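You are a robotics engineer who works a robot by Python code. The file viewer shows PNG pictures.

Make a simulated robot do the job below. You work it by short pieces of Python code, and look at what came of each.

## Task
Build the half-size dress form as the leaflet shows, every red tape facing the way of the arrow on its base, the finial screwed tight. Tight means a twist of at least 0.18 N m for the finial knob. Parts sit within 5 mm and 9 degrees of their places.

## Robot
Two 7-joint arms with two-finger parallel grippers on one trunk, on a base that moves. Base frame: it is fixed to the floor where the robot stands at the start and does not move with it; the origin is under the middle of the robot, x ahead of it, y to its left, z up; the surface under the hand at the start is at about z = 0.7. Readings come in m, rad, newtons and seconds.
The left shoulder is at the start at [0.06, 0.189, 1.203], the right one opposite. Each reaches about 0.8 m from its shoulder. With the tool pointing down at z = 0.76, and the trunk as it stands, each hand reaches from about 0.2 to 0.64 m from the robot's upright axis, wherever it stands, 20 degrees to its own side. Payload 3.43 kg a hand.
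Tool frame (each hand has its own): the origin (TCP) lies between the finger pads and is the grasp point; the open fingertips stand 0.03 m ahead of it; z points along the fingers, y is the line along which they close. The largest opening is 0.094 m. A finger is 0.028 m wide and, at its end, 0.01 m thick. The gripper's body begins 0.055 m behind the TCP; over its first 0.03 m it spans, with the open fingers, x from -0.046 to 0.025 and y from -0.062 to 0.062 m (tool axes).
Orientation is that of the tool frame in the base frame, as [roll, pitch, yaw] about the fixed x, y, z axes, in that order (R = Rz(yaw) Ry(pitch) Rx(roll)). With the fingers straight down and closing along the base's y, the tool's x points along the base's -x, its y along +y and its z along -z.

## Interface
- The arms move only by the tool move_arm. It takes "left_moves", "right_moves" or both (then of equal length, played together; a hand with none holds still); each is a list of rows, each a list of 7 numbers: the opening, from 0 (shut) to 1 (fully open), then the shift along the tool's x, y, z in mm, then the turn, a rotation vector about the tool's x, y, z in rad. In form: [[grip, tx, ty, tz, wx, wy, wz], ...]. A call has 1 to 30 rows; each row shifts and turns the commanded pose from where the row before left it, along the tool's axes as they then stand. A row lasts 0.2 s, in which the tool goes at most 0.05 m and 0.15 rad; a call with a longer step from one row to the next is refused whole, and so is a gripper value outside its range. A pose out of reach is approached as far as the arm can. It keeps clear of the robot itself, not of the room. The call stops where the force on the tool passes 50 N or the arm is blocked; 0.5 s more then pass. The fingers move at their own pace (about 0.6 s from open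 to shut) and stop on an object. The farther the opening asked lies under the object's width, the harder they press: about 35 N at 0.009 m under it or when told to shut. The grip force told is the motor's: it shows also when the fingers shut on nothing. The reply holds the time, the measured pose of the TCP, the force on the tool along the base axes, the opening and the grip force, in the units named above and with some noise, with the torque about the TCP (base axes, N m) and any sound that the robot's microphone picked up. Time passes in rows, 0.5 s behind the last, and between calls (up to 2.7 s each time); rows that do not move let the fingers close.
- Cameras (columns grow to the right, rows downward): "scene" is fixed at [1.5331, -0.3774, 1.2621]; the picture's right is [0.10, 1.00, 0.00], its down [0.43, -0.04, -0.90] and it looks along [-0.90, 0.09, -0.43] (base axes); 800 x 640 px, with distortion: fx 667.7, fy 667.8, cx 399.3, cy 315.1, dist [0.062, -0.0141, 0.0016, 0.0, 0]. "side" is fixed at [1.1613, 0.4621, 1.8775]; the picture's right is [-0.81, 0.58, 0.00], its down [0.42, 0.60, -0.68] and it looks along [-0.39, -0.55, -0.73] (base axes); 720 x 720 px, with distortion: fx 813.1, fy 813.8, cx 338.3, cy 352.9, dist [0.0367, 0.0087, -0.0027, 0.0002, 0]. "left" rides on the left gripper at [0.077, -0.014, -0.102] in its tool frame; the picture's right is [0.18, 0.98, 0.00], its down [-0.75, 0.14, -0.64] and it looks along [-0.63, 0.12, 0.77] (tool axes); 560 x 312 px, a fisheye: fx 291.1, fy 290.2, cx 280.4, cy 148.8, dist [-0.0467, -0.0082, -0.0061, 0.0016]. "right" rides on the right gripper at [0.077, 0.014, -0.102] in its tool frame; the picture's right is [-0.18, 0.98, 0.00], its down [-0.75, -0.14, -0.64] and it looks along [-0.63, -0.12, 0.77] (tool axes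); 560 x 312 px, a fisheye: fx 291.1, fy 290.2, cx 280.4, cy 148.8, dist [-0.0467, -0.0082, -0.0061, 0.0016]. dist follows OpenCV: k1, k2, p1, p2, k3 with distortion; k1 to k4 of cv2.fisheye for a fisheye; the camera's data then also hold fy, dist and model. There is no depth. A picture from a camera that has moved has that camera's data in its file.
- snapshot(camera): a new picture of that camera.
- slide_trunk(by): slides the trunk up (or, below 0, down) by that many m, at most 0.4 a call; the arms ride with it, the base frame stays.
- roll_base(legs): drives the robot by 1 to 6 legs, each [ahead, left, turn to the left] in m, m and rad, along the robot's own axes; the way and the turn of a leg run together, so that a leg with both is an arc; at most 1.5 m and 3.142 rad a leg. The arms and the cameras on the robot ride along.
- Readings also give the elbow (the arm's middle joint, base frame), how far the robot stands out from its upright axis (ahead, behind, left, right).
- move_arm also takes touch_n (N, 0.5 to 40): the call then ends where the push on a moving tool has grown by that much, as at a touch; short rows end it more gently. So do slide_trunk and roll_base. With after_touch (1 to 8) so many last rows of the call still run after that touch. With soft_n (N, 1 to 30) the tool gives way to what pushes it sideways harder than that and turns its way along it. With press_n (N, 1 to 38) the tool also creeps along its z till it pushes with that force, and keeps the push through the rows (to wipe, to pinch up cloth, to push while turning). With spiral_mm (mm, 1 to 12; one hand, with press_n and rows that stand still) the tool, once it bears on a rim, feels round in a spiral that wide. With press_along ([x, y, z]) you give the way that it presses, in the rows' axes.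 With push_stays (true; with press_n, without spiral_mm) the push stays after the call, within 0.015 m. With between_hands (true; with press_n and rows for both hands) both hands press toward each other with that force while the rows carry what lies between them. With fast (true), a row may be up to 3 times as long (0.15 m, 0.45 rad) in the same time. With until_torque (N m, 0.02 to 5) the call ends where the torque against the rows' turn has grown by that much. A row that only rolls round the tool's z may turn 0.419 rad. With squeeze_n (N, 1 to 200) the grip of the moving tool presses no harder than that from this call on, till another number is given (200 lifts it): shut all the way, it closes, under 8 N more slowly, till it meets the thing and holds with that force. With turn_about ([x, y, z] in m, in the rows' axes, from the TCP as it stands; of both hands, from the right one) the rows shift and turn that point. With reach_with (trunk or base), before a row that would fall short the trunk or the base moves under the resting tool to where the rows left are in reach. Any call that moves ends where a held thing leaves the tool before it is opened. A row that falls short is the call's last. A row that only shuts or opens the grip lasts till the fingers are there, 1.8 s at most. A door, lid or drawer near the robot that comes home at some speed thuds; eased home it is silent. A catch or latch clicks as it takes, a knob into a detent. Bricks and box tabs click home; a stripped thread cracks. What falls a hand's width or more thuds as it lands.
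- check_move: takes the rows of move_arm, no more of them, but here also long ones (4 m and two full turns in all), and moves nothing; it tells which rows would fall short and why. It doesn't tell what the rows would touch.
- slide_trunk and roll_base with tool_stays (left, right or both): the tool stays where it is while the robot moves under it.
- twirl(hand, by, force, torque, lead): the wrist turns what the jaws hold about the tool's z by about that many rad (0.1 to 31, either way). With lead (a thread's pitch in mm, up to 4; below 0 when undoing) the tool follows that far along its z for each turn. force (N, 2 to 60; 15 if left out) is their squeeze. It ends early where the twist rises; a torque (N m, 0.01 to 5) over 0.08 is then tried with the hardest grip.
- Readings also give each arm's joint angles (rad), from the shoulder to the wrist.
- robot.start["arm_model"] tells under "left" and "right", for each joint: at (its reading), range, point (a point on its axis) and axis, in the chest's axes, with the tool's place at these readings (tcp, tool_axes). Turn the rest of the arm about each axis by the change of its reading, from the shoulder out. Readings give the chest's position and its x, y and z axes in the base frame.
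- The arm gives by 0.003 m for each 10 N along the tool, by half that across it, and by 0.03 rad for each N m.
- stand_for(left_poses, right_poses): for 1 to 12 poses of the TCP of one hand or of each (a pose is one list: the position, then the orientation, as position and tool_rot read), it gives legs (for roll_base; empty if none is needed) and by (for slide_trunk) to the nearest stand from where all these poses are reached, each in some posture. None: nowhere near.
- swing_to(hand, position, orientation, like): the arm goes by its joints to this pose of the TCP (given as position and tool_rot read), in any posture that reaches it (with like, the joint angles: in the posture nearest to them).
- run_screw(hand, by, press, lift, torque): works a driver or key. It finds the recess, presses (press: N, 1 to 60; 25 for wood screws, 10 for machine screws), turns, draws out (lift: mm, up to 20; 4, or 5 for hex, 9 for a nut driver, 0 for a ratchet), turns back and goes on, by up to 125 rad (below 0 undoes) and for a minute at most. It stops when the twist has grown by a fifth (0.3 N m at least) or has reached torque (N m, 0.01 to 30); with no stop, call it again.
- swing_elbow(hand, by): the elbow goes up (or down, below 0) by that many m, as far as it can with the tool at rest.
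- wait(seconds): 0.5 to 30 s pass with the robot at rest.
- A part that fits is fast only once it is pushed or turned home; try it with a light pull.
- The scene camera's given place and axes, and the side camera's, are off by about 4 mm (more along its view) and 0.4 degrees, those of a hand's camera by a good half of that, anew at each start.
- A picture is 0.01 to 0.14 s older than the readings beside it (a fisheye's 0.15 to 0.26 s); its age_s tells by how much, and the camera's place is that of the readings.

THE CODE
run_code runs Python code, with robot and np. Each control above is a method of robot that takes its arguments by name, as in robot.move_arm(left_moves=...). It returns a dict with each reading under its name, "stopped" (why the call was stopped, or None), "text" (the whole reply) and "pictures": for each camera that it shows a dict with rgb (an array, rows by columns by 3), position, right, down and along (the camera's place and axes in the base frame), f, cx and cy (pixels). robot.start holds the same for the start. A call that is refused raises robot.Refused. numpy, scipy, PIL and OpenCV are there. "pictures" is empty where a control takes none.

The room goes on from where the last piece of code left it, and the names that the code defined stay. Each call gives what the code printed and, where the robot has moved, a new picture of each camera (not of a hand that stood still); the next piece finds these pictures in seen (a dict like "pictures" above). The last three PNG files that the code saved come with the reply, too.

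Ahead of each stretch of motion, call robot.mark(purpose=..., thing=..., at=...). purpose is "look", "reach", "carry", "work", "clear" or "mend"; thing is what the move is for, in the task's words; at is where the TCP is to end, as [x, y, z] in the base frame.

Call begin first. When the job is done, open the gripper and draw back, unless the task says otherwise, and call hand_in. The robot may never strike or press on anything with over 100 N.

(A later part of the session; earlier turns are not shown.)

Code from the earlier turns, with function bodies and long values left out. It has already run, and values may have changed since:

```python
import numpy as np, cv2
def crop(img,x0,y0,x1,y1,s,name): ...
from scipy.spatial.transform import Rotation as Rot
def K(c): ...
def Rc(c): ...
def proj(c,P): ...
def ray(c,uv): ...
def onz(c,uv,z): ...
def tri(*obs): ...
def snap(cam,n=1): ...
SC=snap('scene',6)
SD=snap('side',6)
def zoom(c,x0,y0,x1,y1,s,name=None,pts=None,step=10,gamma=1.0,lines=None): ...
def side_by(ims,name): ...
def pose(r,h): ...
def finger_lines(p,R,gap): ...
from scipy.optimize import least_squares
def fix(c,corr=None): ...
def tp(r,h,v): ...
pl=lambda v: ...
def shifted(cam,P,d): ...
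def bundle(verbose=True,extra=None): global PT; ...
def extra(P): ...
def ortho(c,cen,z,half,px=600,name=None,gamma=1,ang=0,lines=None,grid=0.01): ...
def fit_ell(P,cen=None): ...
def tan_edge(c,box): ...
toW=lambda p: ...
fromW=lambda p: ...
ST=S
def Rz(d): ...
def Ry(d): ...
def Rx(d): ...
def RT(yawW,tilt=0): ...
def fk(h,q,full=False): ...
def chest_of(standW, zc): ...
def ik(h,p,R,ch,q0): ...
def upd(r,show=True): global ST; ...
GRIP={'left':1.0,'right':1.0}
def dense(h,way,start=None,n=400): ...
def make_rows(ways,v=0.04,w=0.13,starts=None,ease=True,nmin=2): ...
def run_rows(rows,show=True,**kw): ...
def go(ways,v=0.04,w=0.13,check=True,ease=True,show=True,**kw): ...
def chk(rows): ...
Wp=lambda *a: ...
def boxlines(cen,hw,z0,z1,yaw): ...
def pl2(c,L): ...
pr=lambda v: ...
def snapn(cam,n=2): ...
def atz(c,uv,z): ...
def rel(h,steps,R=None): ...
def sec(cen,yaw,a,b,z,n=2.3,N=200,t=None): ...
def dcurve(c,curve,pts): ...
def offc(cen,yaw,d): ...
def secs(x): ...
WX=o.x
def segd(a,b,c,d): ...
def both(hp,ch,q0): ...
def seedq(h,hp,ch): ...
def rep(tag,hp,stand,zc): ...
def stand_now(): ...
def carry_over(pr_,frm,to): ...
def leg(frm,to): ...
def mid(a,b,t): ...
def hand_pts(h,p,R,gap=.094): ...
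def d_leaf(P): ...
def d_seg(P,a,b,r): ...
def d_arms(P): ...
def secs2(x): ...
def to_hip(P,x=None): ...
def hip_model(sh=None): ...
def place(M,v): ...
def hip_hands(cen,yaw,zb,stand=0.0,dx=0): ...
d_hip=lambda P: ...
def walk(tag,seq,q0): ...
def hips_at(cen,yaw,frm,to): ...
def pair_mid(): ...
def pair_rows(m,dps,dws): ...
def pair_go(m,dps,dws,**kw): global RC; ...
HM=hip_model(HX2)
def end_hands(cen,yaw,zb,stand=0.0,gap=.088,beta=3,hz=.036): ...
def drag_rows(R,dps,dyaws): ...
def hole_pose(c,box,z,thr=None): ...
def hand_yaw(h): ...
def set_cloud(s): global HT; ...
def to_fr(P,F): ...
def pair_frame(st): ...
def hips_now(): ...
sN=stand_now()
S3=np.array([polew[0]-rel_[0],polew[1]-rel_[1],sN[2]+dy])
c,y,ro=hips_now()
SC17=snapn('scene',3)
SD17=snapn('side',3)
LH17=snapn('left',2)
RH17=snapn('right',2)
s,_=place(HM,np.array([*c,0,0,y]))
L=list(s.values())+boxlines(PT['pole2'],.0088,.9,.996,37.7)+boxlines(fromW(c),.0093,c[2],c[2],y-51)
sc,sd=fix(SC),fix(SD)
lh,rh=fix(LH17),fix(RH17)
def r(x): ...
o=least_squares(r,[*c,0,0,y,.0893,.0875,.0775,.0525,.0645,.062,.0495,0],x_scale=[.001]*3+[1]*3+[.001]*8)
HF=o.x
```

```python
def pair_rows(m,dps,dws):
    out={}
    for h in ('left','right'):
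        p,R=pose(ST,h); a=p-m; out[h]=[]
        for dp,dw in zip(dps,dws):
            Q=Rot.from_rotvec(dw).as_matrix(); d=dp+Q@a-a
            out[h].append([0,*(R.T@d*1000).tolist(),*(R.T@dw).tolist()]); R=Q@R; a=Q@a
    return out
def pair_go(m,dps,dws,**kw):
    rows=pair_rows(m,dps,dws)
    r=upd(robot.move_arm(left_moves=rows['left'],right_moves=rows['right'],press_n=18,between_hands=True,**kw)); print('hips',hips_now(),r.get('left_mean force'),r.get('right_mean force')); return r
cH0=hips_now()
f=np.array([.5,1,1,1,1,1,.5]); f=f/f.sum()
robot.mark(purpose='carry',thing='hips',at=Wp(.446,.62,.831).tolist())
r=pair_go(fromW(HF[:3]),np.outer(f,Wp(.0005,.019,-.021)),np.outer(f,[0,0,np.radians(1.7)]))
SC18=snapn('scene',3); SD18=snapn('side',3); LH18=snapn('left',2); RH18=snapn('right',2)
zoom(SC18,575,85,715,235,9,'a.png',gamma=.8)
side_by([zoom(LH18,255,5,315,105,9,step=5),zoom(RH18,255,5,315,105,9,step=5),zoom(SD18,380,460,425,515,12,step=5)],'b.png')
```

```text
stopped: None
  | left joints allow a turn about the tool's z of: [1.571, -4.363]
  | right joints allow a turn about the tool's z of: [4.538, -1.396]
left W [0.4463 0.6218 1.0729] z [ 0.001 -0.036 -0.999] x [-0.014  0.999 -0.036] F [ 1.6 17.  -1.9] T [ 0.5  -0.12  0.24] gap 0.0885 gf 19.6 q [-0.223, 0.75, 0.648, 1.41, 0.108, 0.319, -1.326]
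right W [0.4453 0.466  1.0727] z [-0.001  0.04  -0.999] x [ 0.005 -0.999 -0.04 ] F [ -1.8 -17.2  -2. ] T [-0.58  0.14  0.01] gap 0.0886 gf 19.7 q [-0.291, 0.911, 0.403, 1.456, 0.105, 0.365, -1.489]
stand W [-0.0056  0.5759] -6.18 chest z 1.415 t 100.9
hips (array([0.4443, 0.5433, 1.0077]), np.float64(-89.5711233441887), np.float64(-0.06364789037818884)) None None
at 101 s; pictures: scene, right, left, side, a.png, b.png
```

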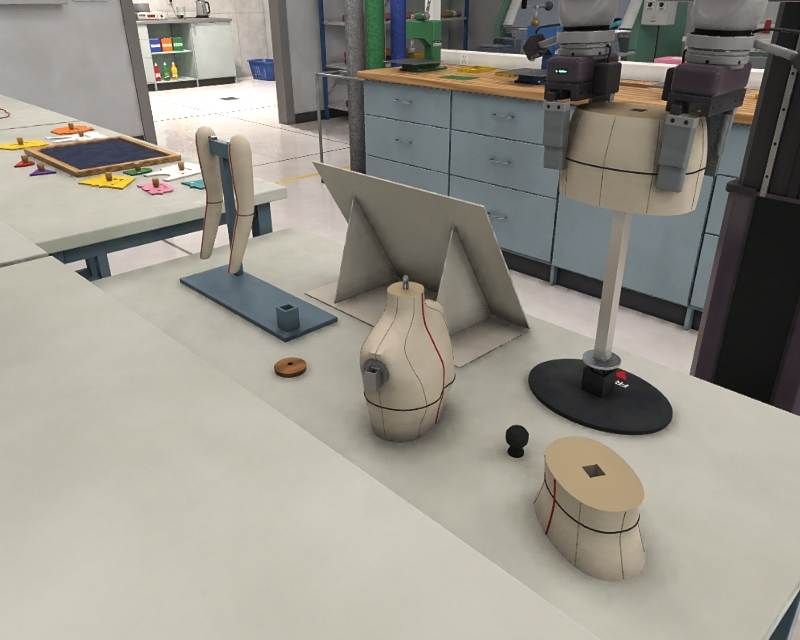

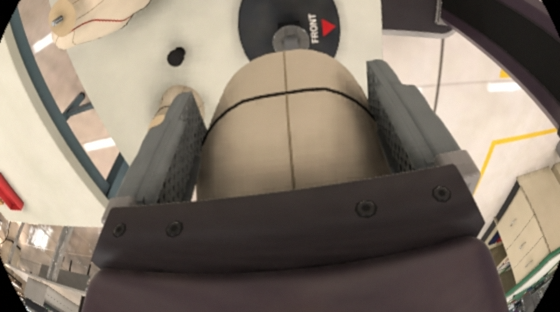

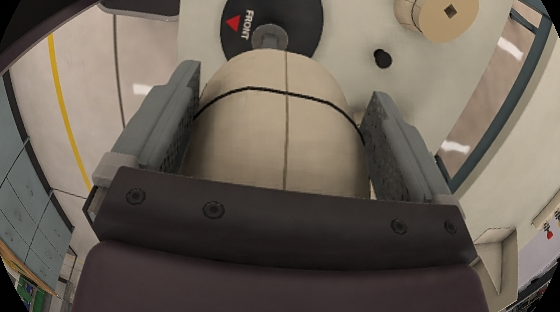

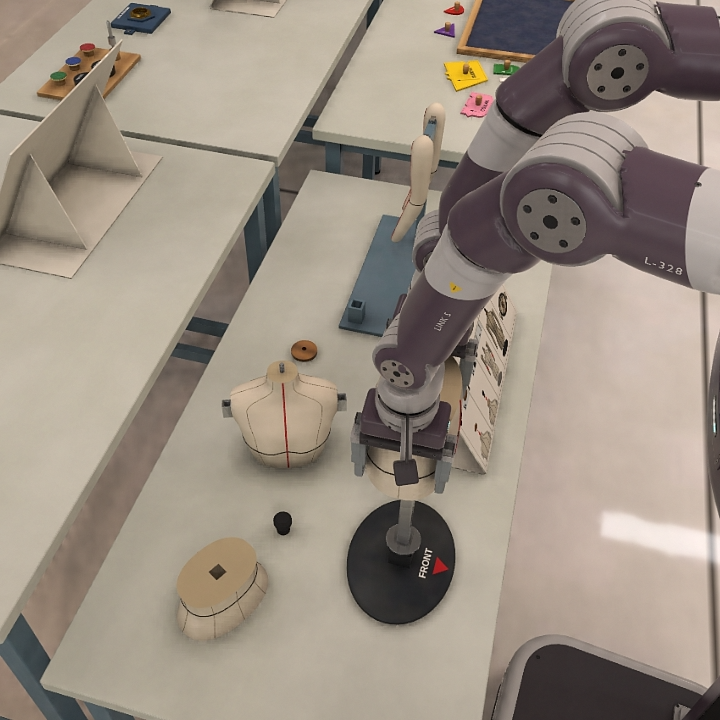

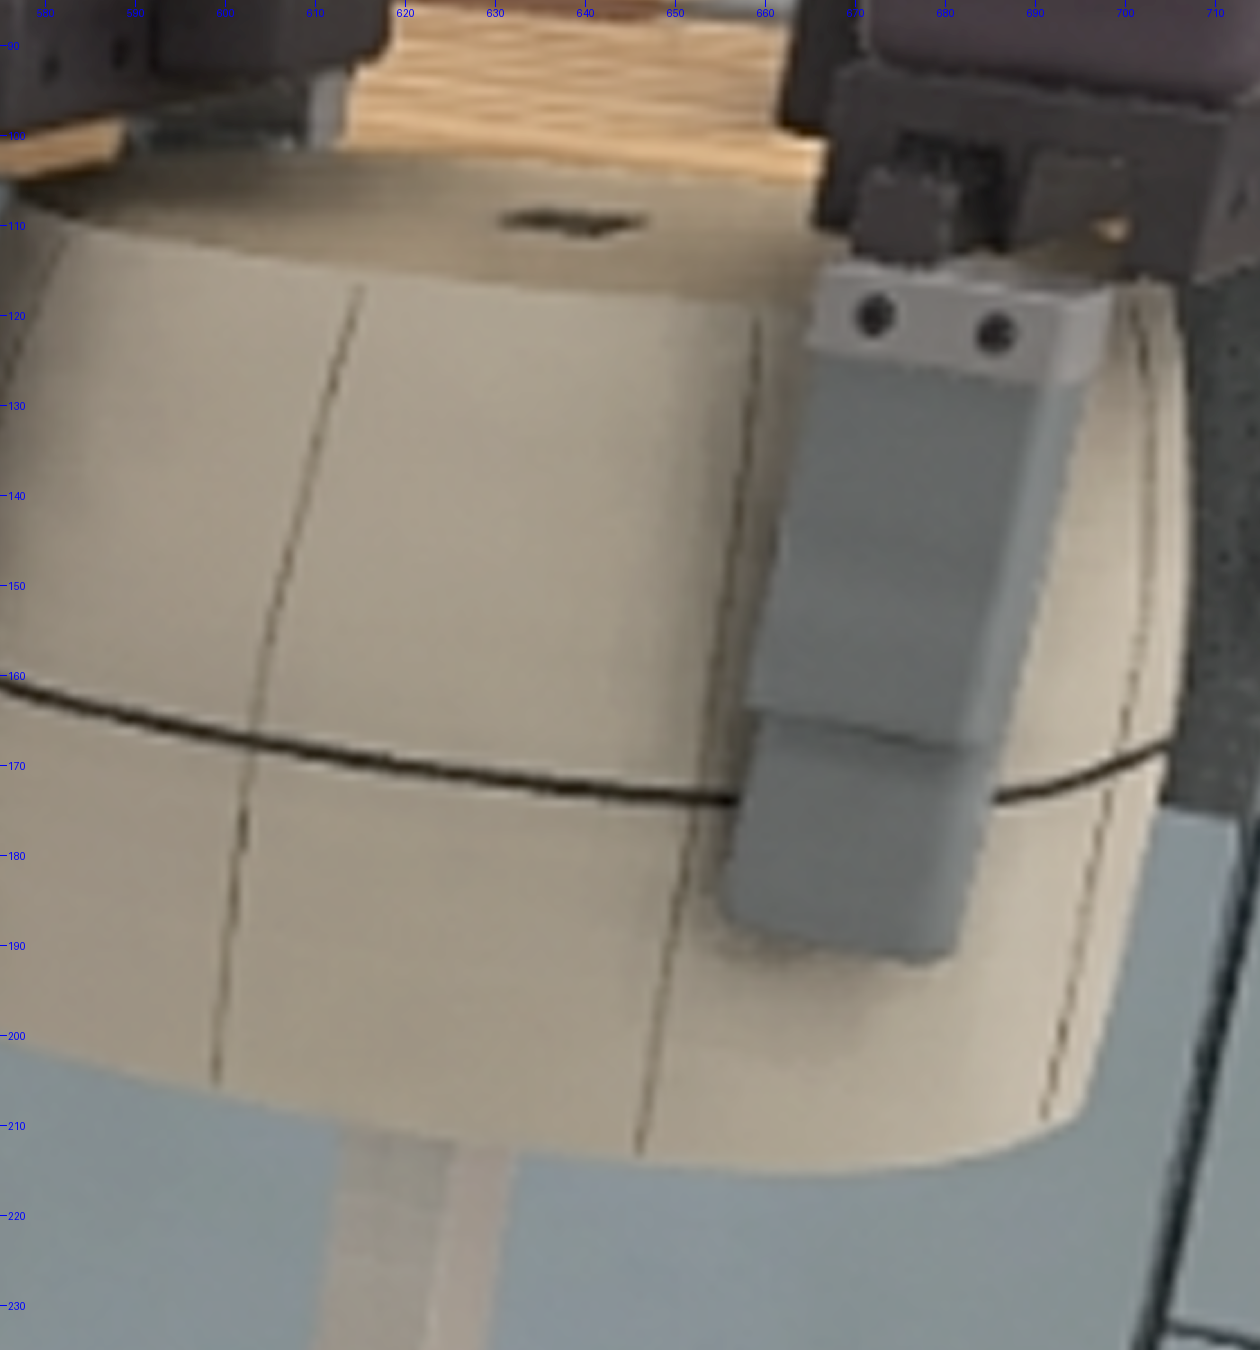

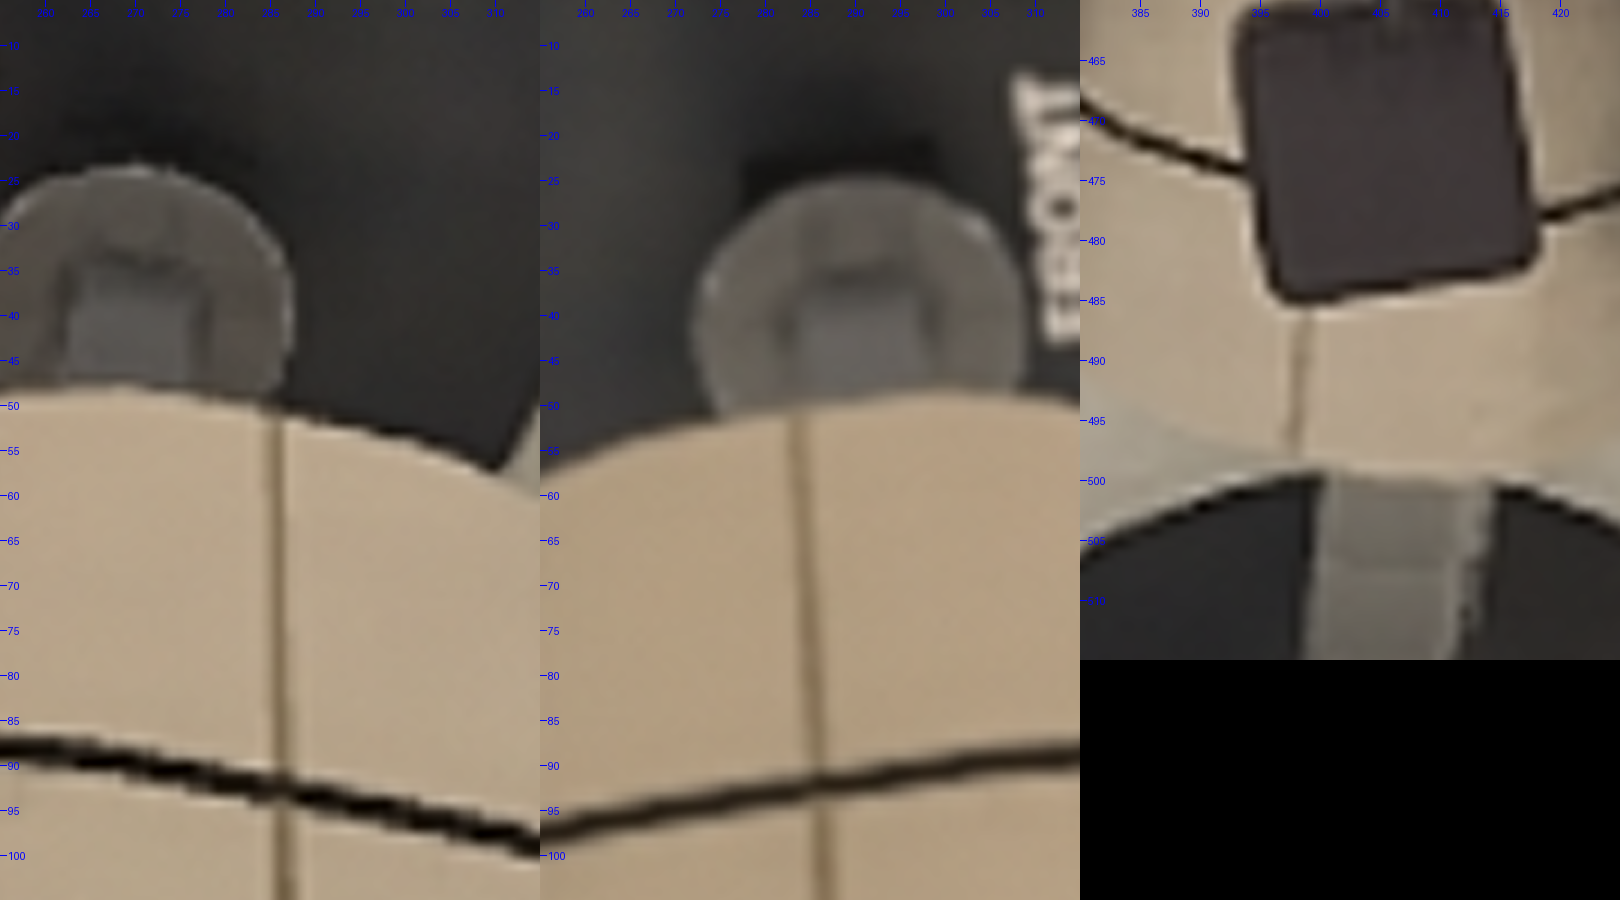

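```python
lh,rh=fix(LH18),fix(RH18)
def r(x):
    R=Rot.from_euler('xyz',x[3:6],degrees=True).as_matrix(); aB,aO,aT,bT,bB,bO,zB,ys=HF[6:14]
    W=lambda v:fromW(R@np.array(v)+x[:3])
    ob=[(sc,W([0,0,.11]),(638.7,109.6),.4),(sc,W([0,bT,.109]),(615,116.2),.6),(sc,W([0,bB,zB]),(603.1,167.3),.4),(sc,W([0,bO,.001]),(598.9,206),.6),
        (sc,W([-aT,ys,.109]),(700.7,118.5),.7),(sc,W([-aB,ys,zB]),(699,170.2),.4),(sc,W([-aO,ys,.001]),(690.8,209.8),.5),(sd,W([-aO,ys,.001]),(397.6,497.6),.5),
        (lh,W([-aB,ys,zB]),(286.4,92.6),1.5),(lh,W([-aO,ys,.001]),(285.4,50.6),1.5),(rh,W([aB,ys,zB]),(286.1,92.2),1.5),(rh,W([aO,ys,.001]),(283.5,51),1.5)]
    return np.concatenate([(proj(c_,P)[0]-uv)/sg for c_,P,uv,sg in ob])
o=least_squares(r,HF[:6],x_scale=[.001]*3+[1]*3); print(o.x,np.sqrt(np.mean(o.fun**2))); HG=o.x
print('collar by left',toW(onz(lh,(269.8,39.6),.7655)),'by right',toW(onz(rh,(290.4,41.3),.7655)))
```

```text
[  0.442    0.5437   1.0096  -0.1583  -0.0969 -91.2641] 0.5052835871501447
collar by left [0.442  0.5458 0.7655] by right [0.4419 0.5432 0.7655]
at 101 s; pictures: none, as the robot has not moved
```

```python
r=upd(robot.slide_trunk(by=-0.04,touch_n=6)); print(hips_now())
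```

```text
stopped: None
left W [0.4451 0.6229 1.0334] z [ 0.001 -0.036 -0.999] x [-0.016  0.999 -0.036] F [ 2.4 20.1 -0.6] T [ 0.51 -0.02  0.34] gap 0.0885 gf 19.1 q [-0.222, 0.75, 0.656, 1.401, 0.106, 0.319, -1.323]
right W [0.4455 0.4657 1.0337] z [-0.001  0.04  -0.999] x [ 0.005 -0.999 -0.04 ] F [ -1.9 -21.2  -2.1] T [-0.61  0.01  0.02] gap 0.0884 gf 19.2 q [-0.291, 0.906, 0.421, 1.442, 0.106, 0.367, -1.491]
stand W [-0.0056  0.5759] -6.18 chest z 1.3767 t 104.2
(array([0.4439, 0.5437, 0.9684]), np.float64(-88.96861963014304), np.float64(0.16276707118855474))
at 104 s; pictures: scene, right, left, side
```

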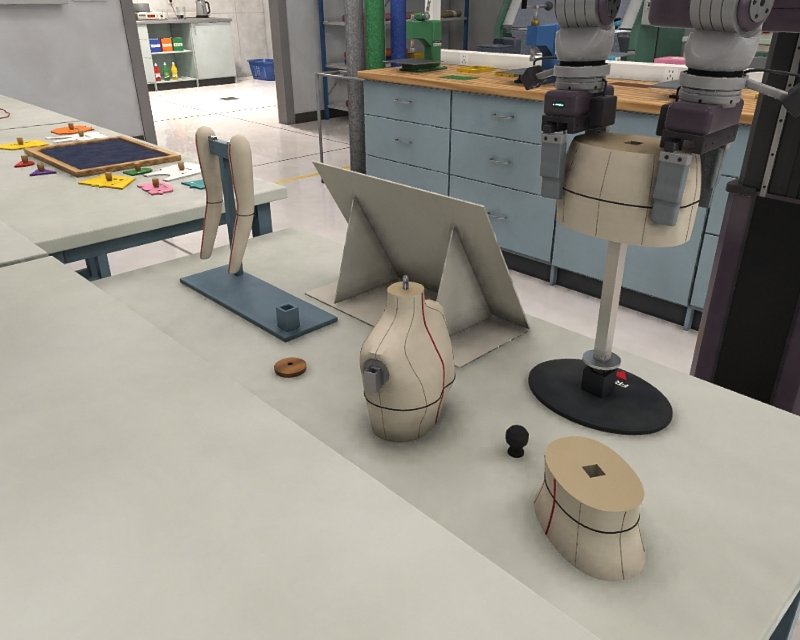

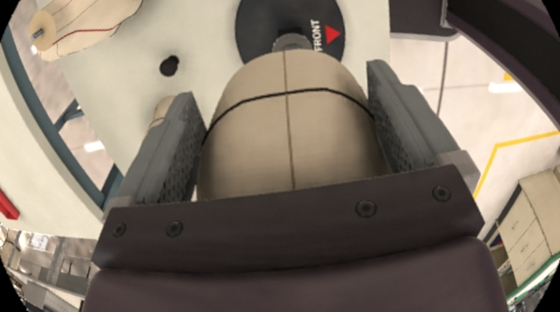

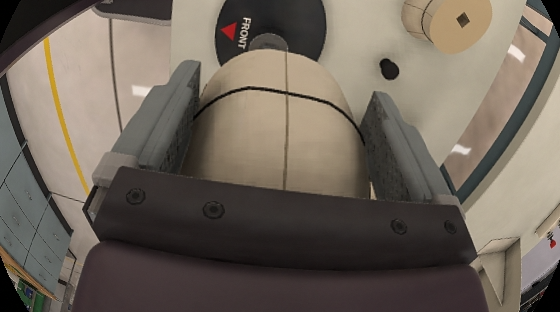

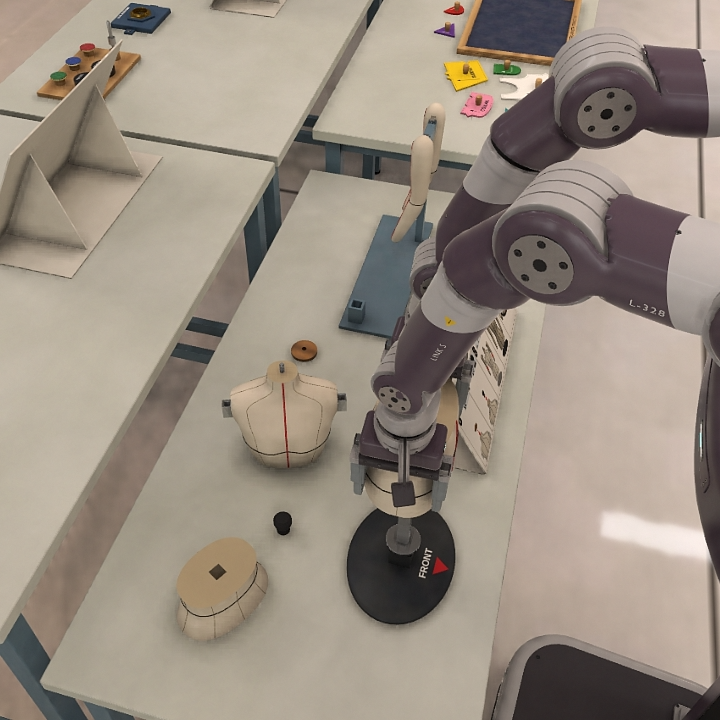

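```python
r=upd(robot.slide_trunk(by=-0.212,touch_n=6)); print(hips_now())
SC19=snapn('scene',2); SD19=snapn('side',2)
side_by([zoom(SC19,510,180,710,440,4,step=20),zoom(SD19,330,420,480,640,4,step=20)],'a.png')
```

```text
stopped: the force on the tool changed by as much as was asked; the commanded pose is now the measured one
  | stopped: the force on the tool changed by as much as was asked; the commanded pose is now the measured one
left W [0.445  0.6222 0.8307] z [-0.009 -0.035 -0.999] x [-0.018  0.999 -0.035] F [-0.2  2.5 -0.7] T [0.1  0.3  0.18] gap 0.0881 gf 18.9 q [-0.222, 0.744, 0.674, 1.379, 0.108, 0.342, -1.325]
right W [0.4435 0.4649 0.8305] z [-0.011  0.041 -0.999] x [-0.    -0.999 -0.041] F [-1.5 -1.7 -0.3] T [-0.03 -0.21  0.02] gap 0.0881 gf 18.2 q [-0.288, 0.904, 0.428, 1.426, 0.106, 0.386, -1.492]
stand W [-0.0056  0.576 ] -6.07 chest z 1.1728 t 116.7
(array([0.4426, 0.5429, 0.7655]), np.float64(-89.80492016473598), np.float64(-0.04912233981938862))
at 117 s; pictures: scene, right, left, side, a.png
```

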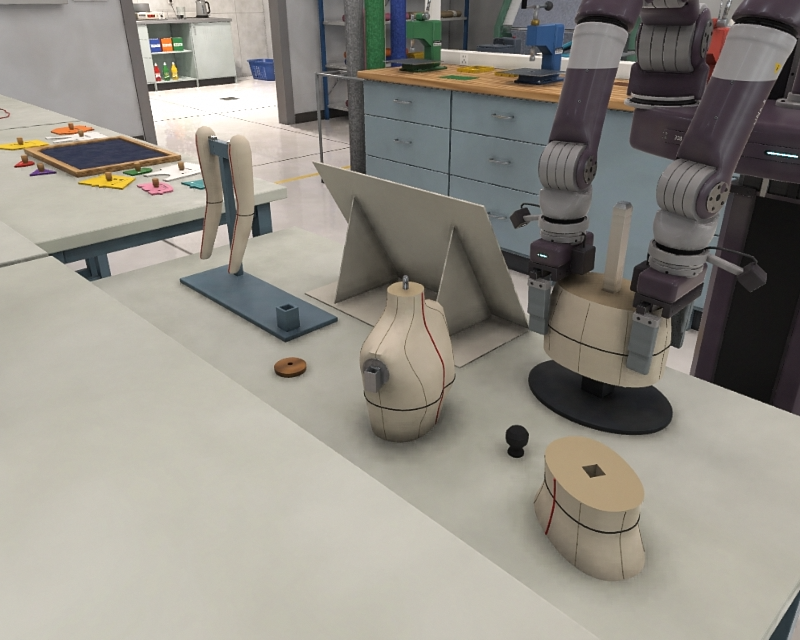

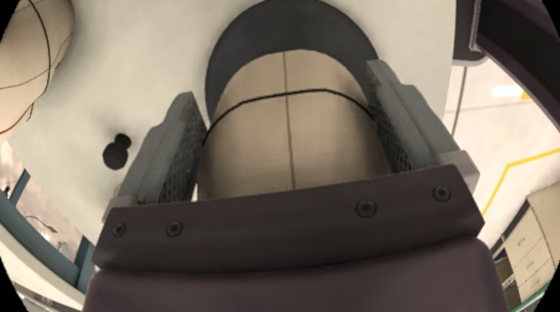

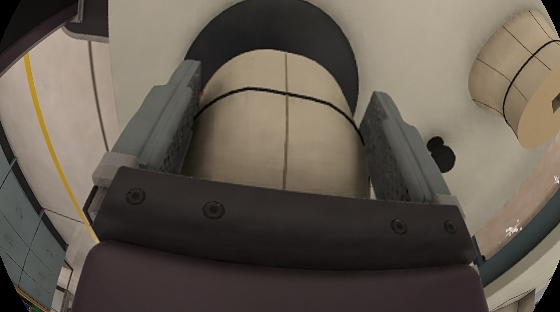

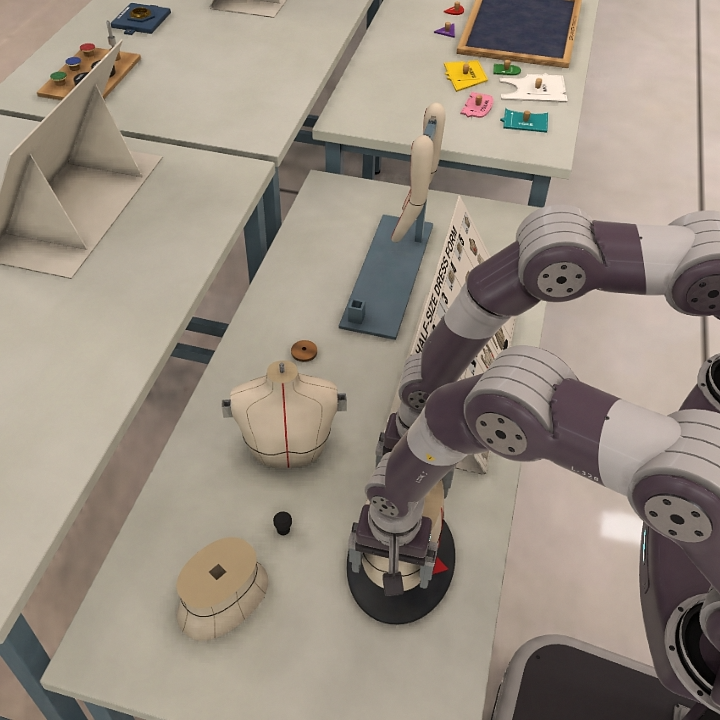

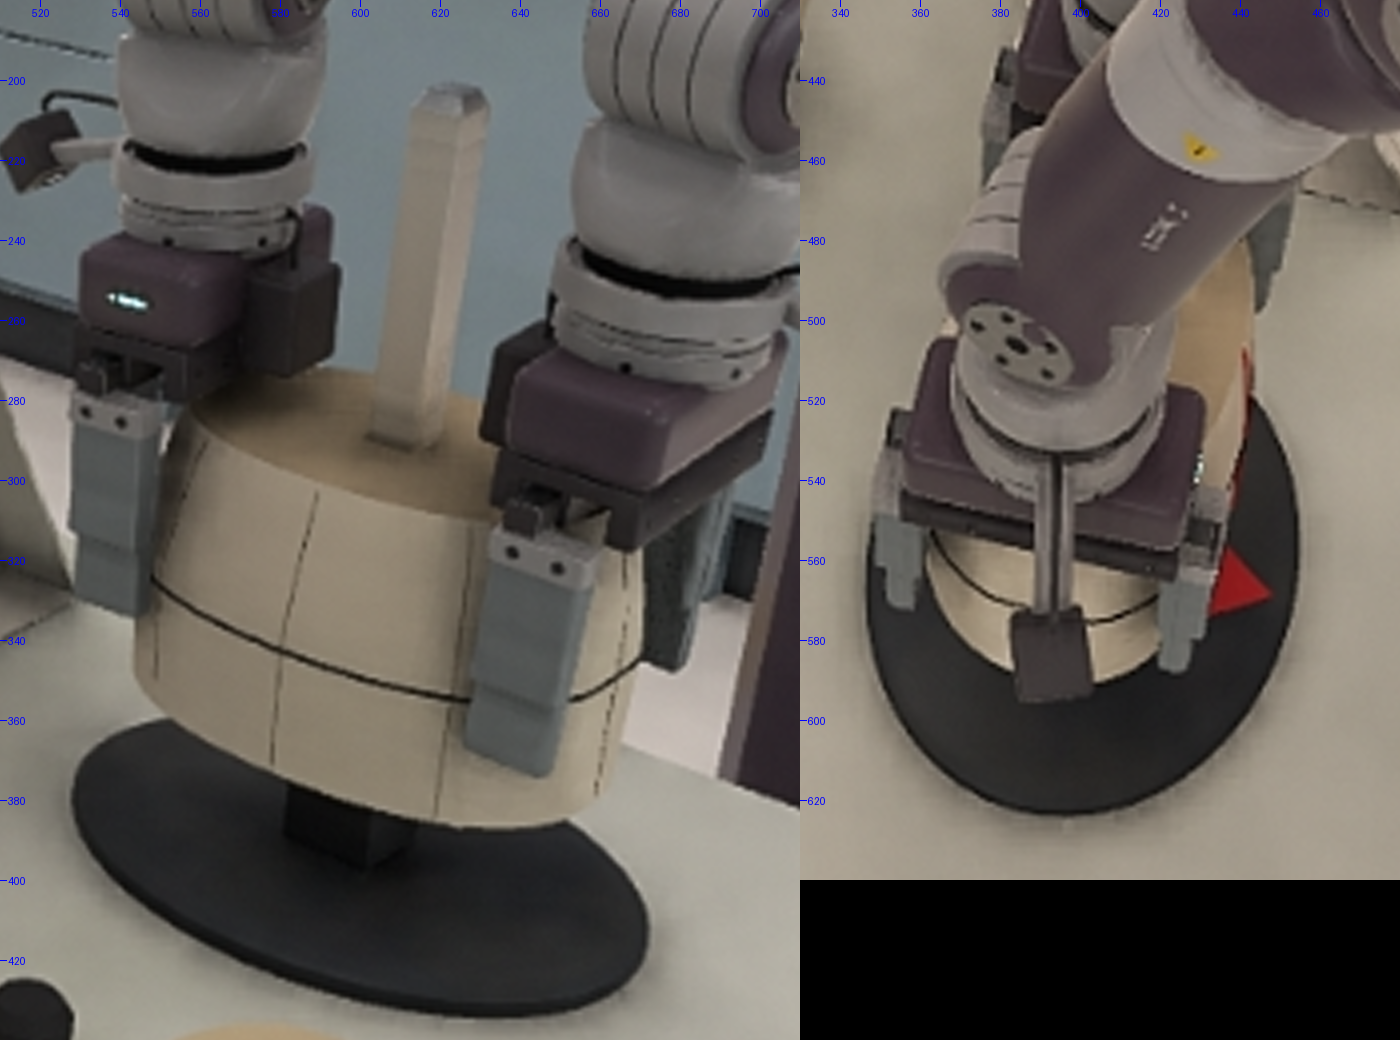

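```python
S4=np.array([0.155,0.49,5.]); sN=stand_now(); zc=ST['chest position'][2]
wc=WX[:2].copy(); wyaw=WX[2]; wg=offc(wc,wyaw,WX[12]); neck=toW(PT['stud base']); print(wc,wg,neck,toW(PT['cap hole']),toW(PT['finial ball']))
preL=(Wp(wg[0]-.01,wg[1]+.005,.94),RT(wyaw,0)); preR=(Wp(.615,.32,1.04),RT(19.6,0))
tq={'left':carry_over(preL,S4,sN),'right':carry_over(preR,S4,sN)}
for h in tq: print(h,toW(tq[h][0]))
pL,RL=pose(ST,'left'); pR,RR=pose(ST,'right')
ways={'left':[(pL+Wp(0,.012,.03),RL,1),(pL+Wp(0.005,.04,.10),RL,1),(Wp(.49,.70,.96),RT(-15,0),1),(*tq['left'],1)],
      'right':[(pR+Wp(0,-.002,.03),RR,1),(pR+Wp(-.005,-.003,.11),RR,1),(pR+Wp(-.01,-.05,.205),RT(55,1),.9),(*tq['right'],.8)]}
GRIP['left']=GRIP['right']=1
rows,ps=make_rows(ways,v=.03,w=.14); chk(rows)
s,_=place(HM,np.array([.441,.545,.7655,0,0,-91.3])); set_cloud(s)
def d_pole(P): return d_seg(P,(.441,.545,.77),(.441,.545,.995),.012)
for h in ps:
    print(h,'hip',[round(float(d_hip(hand_pts(h,*q))),3) for q in ps[h]][:12],'\n   pole',round(min(d_pole(hand_pts(h,*q)) for q in ps[h]),3),'leaf',round(min(d_leaf(hand_pts(h,*q)) for q in ps[h]),3))
for h in tq:
    qs=[carry_over(tq[h],sN,sN+(S4-sN)*t) for t in np.linspace(0,1,8)]; print('ride',h,min(min(d_hip(hand_pts(h,*q)),d_pole(hand_pts(h,*q)),d_leaf(hand_pts(h,*q))) for q in qs))
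def walk1(h,seq,st,zc,q=None):
    ch=chest_of(st,zc); q=seedq(h,{h:seq[0]},ch) if q is None else q
    for p,R in seq:
        q,e,ea,pts=ik(h,p,R,ch,q); print(h,toW(p).round(3),q.round(2),'%.4f %.3f'%(e,ea),'elbow',toW(pts[3]).round(2))
    return q
walk1('left',[preL,(Wp(*wg,.79),RT(wyaw,0)),(Wp(.66,.69,.95),RT(30,0)),(Wp(.56,.665,1.07),RT(-30,0)),(Wp(.441,.545,1.105),RT(-91.3,0)),(Wp(.441,.545,.965),RT(-91.3,0))],S4,zc)
walk1('right',[preR,(Wp(neck[0],neck[1],.91),RT(19.6,0))],S4,zc);
```

```text
[0.6921 0.6784] [0.6935 0.6777] [0.6848 0.3795 0.9024] [0.7231 0.1516 0.7105] [0.6393 0.5416 0.7266]
left [0.55   0.6636 0.94  ]
right [0.4132 0.3208 1.04  ]
23 rows: every row is in reach
left hip [0.003, 0.015, 0.025, 0.038, 0.044, 0.046, 0.048, 0.049, 0.051, 0.054, 0.056, 0.058] 
   pole 0.027 leaf 0.234
right hip [0.001, 0.007, 0.012, 0.028, 0.048, 0.063, 0.078, 0.091, 0.102, 0.112, 0.12, 0.126] 
   pole 0.026 leaf 0.022
ride left 0.058771415037146085
ride right 0.045000126994194624
left [0.683 0.683 0.94 ] [-0.09  0.88  0.19  1.33 -0.    0.74  1.05] 0.0000 0.000 elbow [0.47 0.68 1.32]
left [0.693 0.678 0.79 ] [-0.1   1.29  0.18  1.06 -0.    0.61  1.06] 0.0000 0.000 elbow [0.51 0.68 1.2 ]
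left [0.66 0.69 0.95] [-0.08  0.8   0.2   1.46 -0.    0.69  0.51] 0.0000 0.000 elbow [0.46 0.69 1.34]
left [0.56  0.665 1.07 ] [-0.14  0.31  0.19  1.89 -0.    0.76 -0.47] 0.0000 0.000 elbow [0.35 0.68 1.45]
left [0.441 0.545 1.105] [-0.61  0.02  0.19  2.17 -0.    0.77 -1.07] 0.0000 0.000 elbow [0.26 0.65 1.48]
left [0.441 0.545 0.965] [-0.61  0.28  0.44  2.14 -0.    0.27 -1.07] 0.0000 0.000 elbow [0.35 0.6  1.42]
right [0.615 0.32  1.04 ] [ 0.06  0.39  0.25  1.79  0.    0.71 -0.31] 0.0000 0.000 elbow [0.41 0.31 1.43]
right [0.685 0.38  0.91 ] [-0.07  0.86  0.25  1.43  0.    0.61 -0.19] 0.0000 0.000 elbow [0.5  0.35 1.32]
at 117 s; pictures: scene, side
```

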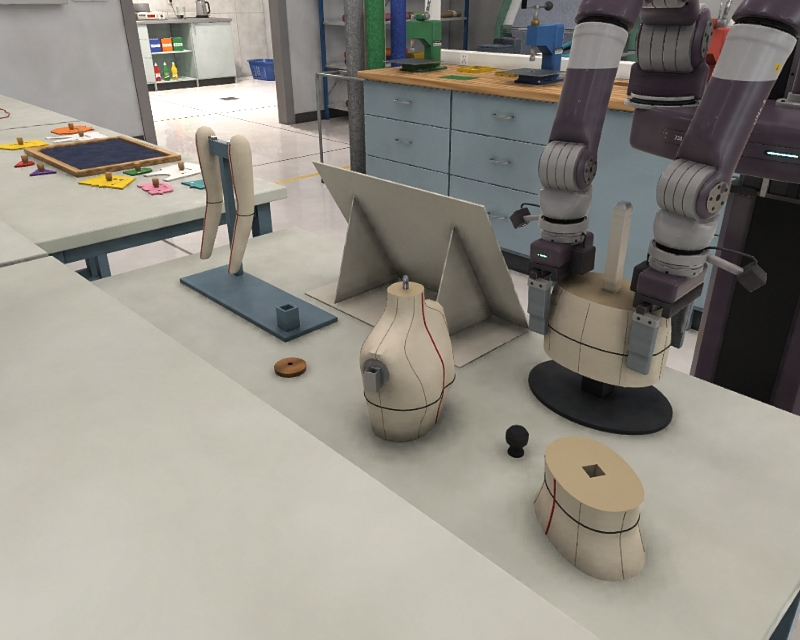

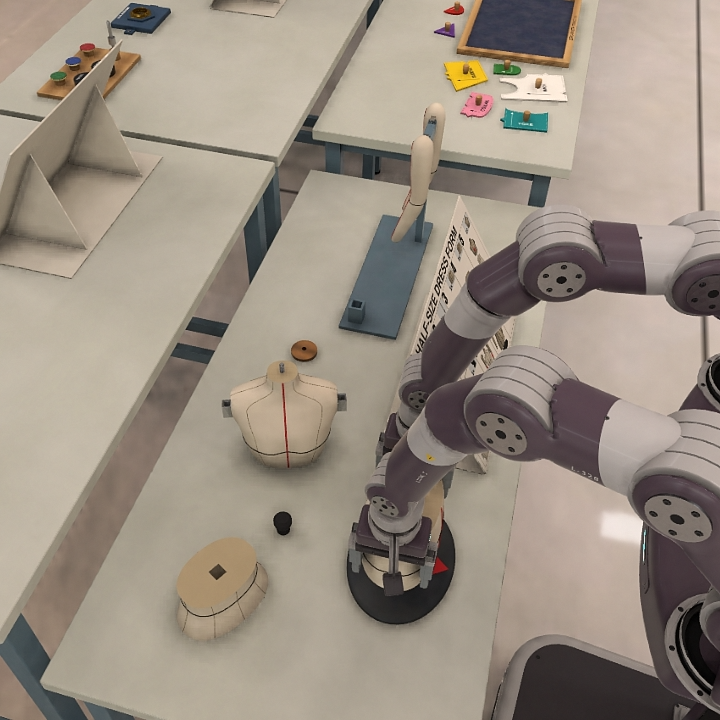

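```python
robot.mark(purpose='clear',thing='hips',at=tq['left'][0].tolist())
rows={h:[[1,0,0,0,0,0,0]]+rows[h] for h in rows}
r=run_rows(rows,squeeze_n=200)
if not r['stopped']:
    robot.mark(purpose='reach',thing='waist',at=preL[0].tolist())
    r=upd(robot.roll_base(legs=[leg(stand_now(),S4)]))
SC20=snapn('scene',3); SD20=snapn('side',3); LH20=snapn('left',2); RH20=snapn('right',2); ST20=dict(ST)
L=list(secs(WX))
zoom(LH20,0,0,560,312,2.5,'a.png',lines=pl2(LH20,L),step=20)
zoom(RH20,0,0,560,312,2.5,'b.png',step=20)
L=list(s.values())+boxlines(Wp(.441,.545,0),.0088,.876,.996,37.7)
side_by([zoom(SC20,510,180,710,440,4,step=20,lines=pl2(SC,L)),zoom(SD20,330,420,480,640,4,step=20,lines=pl2(SD,L))],'c.png')
```

```text
stopped: None
  | left joints allow a turn about the tool's z of: [4.014, -1.92]
  | right joints allow a turn about the tool's z of: [3.316, -2.618]
left W [0.5496 0.6641 0.9417] z [ 0.009 -0.003 -1.   ] x [-0.654 -0.757 -0.004] F [-0.3  1.   1. ] T [ 0.01 -0.02  0.01] gap 0.0942 gf 0.0 q [-0.086, 0.757, 0.417, 1.192, 0.0, 0.761, 1.051]
right W [0.4131 0.3211 1.0411] z [ 0.011 -0.001 -1.   ] x [-0.989 -0.15  -0.011] F [-0.1 -1.1  0.4] T [ 0.01 -0.01 -0.02] gap 0.0758 gf 0.2 q [0.049, 0.333, 0.328, 1.754, 0.002, 0.714, -0.307]
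stand W [-0.0056  0.5759] -6.18 chest z 1.1728 t 122.3
stopped: None
left W [0.6825 0.686  0.9414] z [ 0.006 -0.    -1.   ] x [-0.49  -0.872 -0.003] F [-0.  -0.2  0. ] T [-0.02 -0.02  0.02] gap 0.0942 gf 0.0 q [-0.086, 0.756, 0.419, 1.194, 0.0, 0.763, 1.051]
right W [0.6175 0.323  1.0412] z [ 0.009  0.003 -1.   ] x [-0.939 -0.344 -0.009] F [-0.5 -0.1  0.7] T [ 0.   -0.01  0.  ] gap 0.0758 gf 0.1 q [0.049, 0.333, 0.326, 1.754, 0.002, 0.717, -0.309]
stand W [0.1509 0.487 ] 5.22 chest z 1.1723 t 124.5
at 124 s; pictures: scene, right, left, side, a.png, b.png, c.png
```

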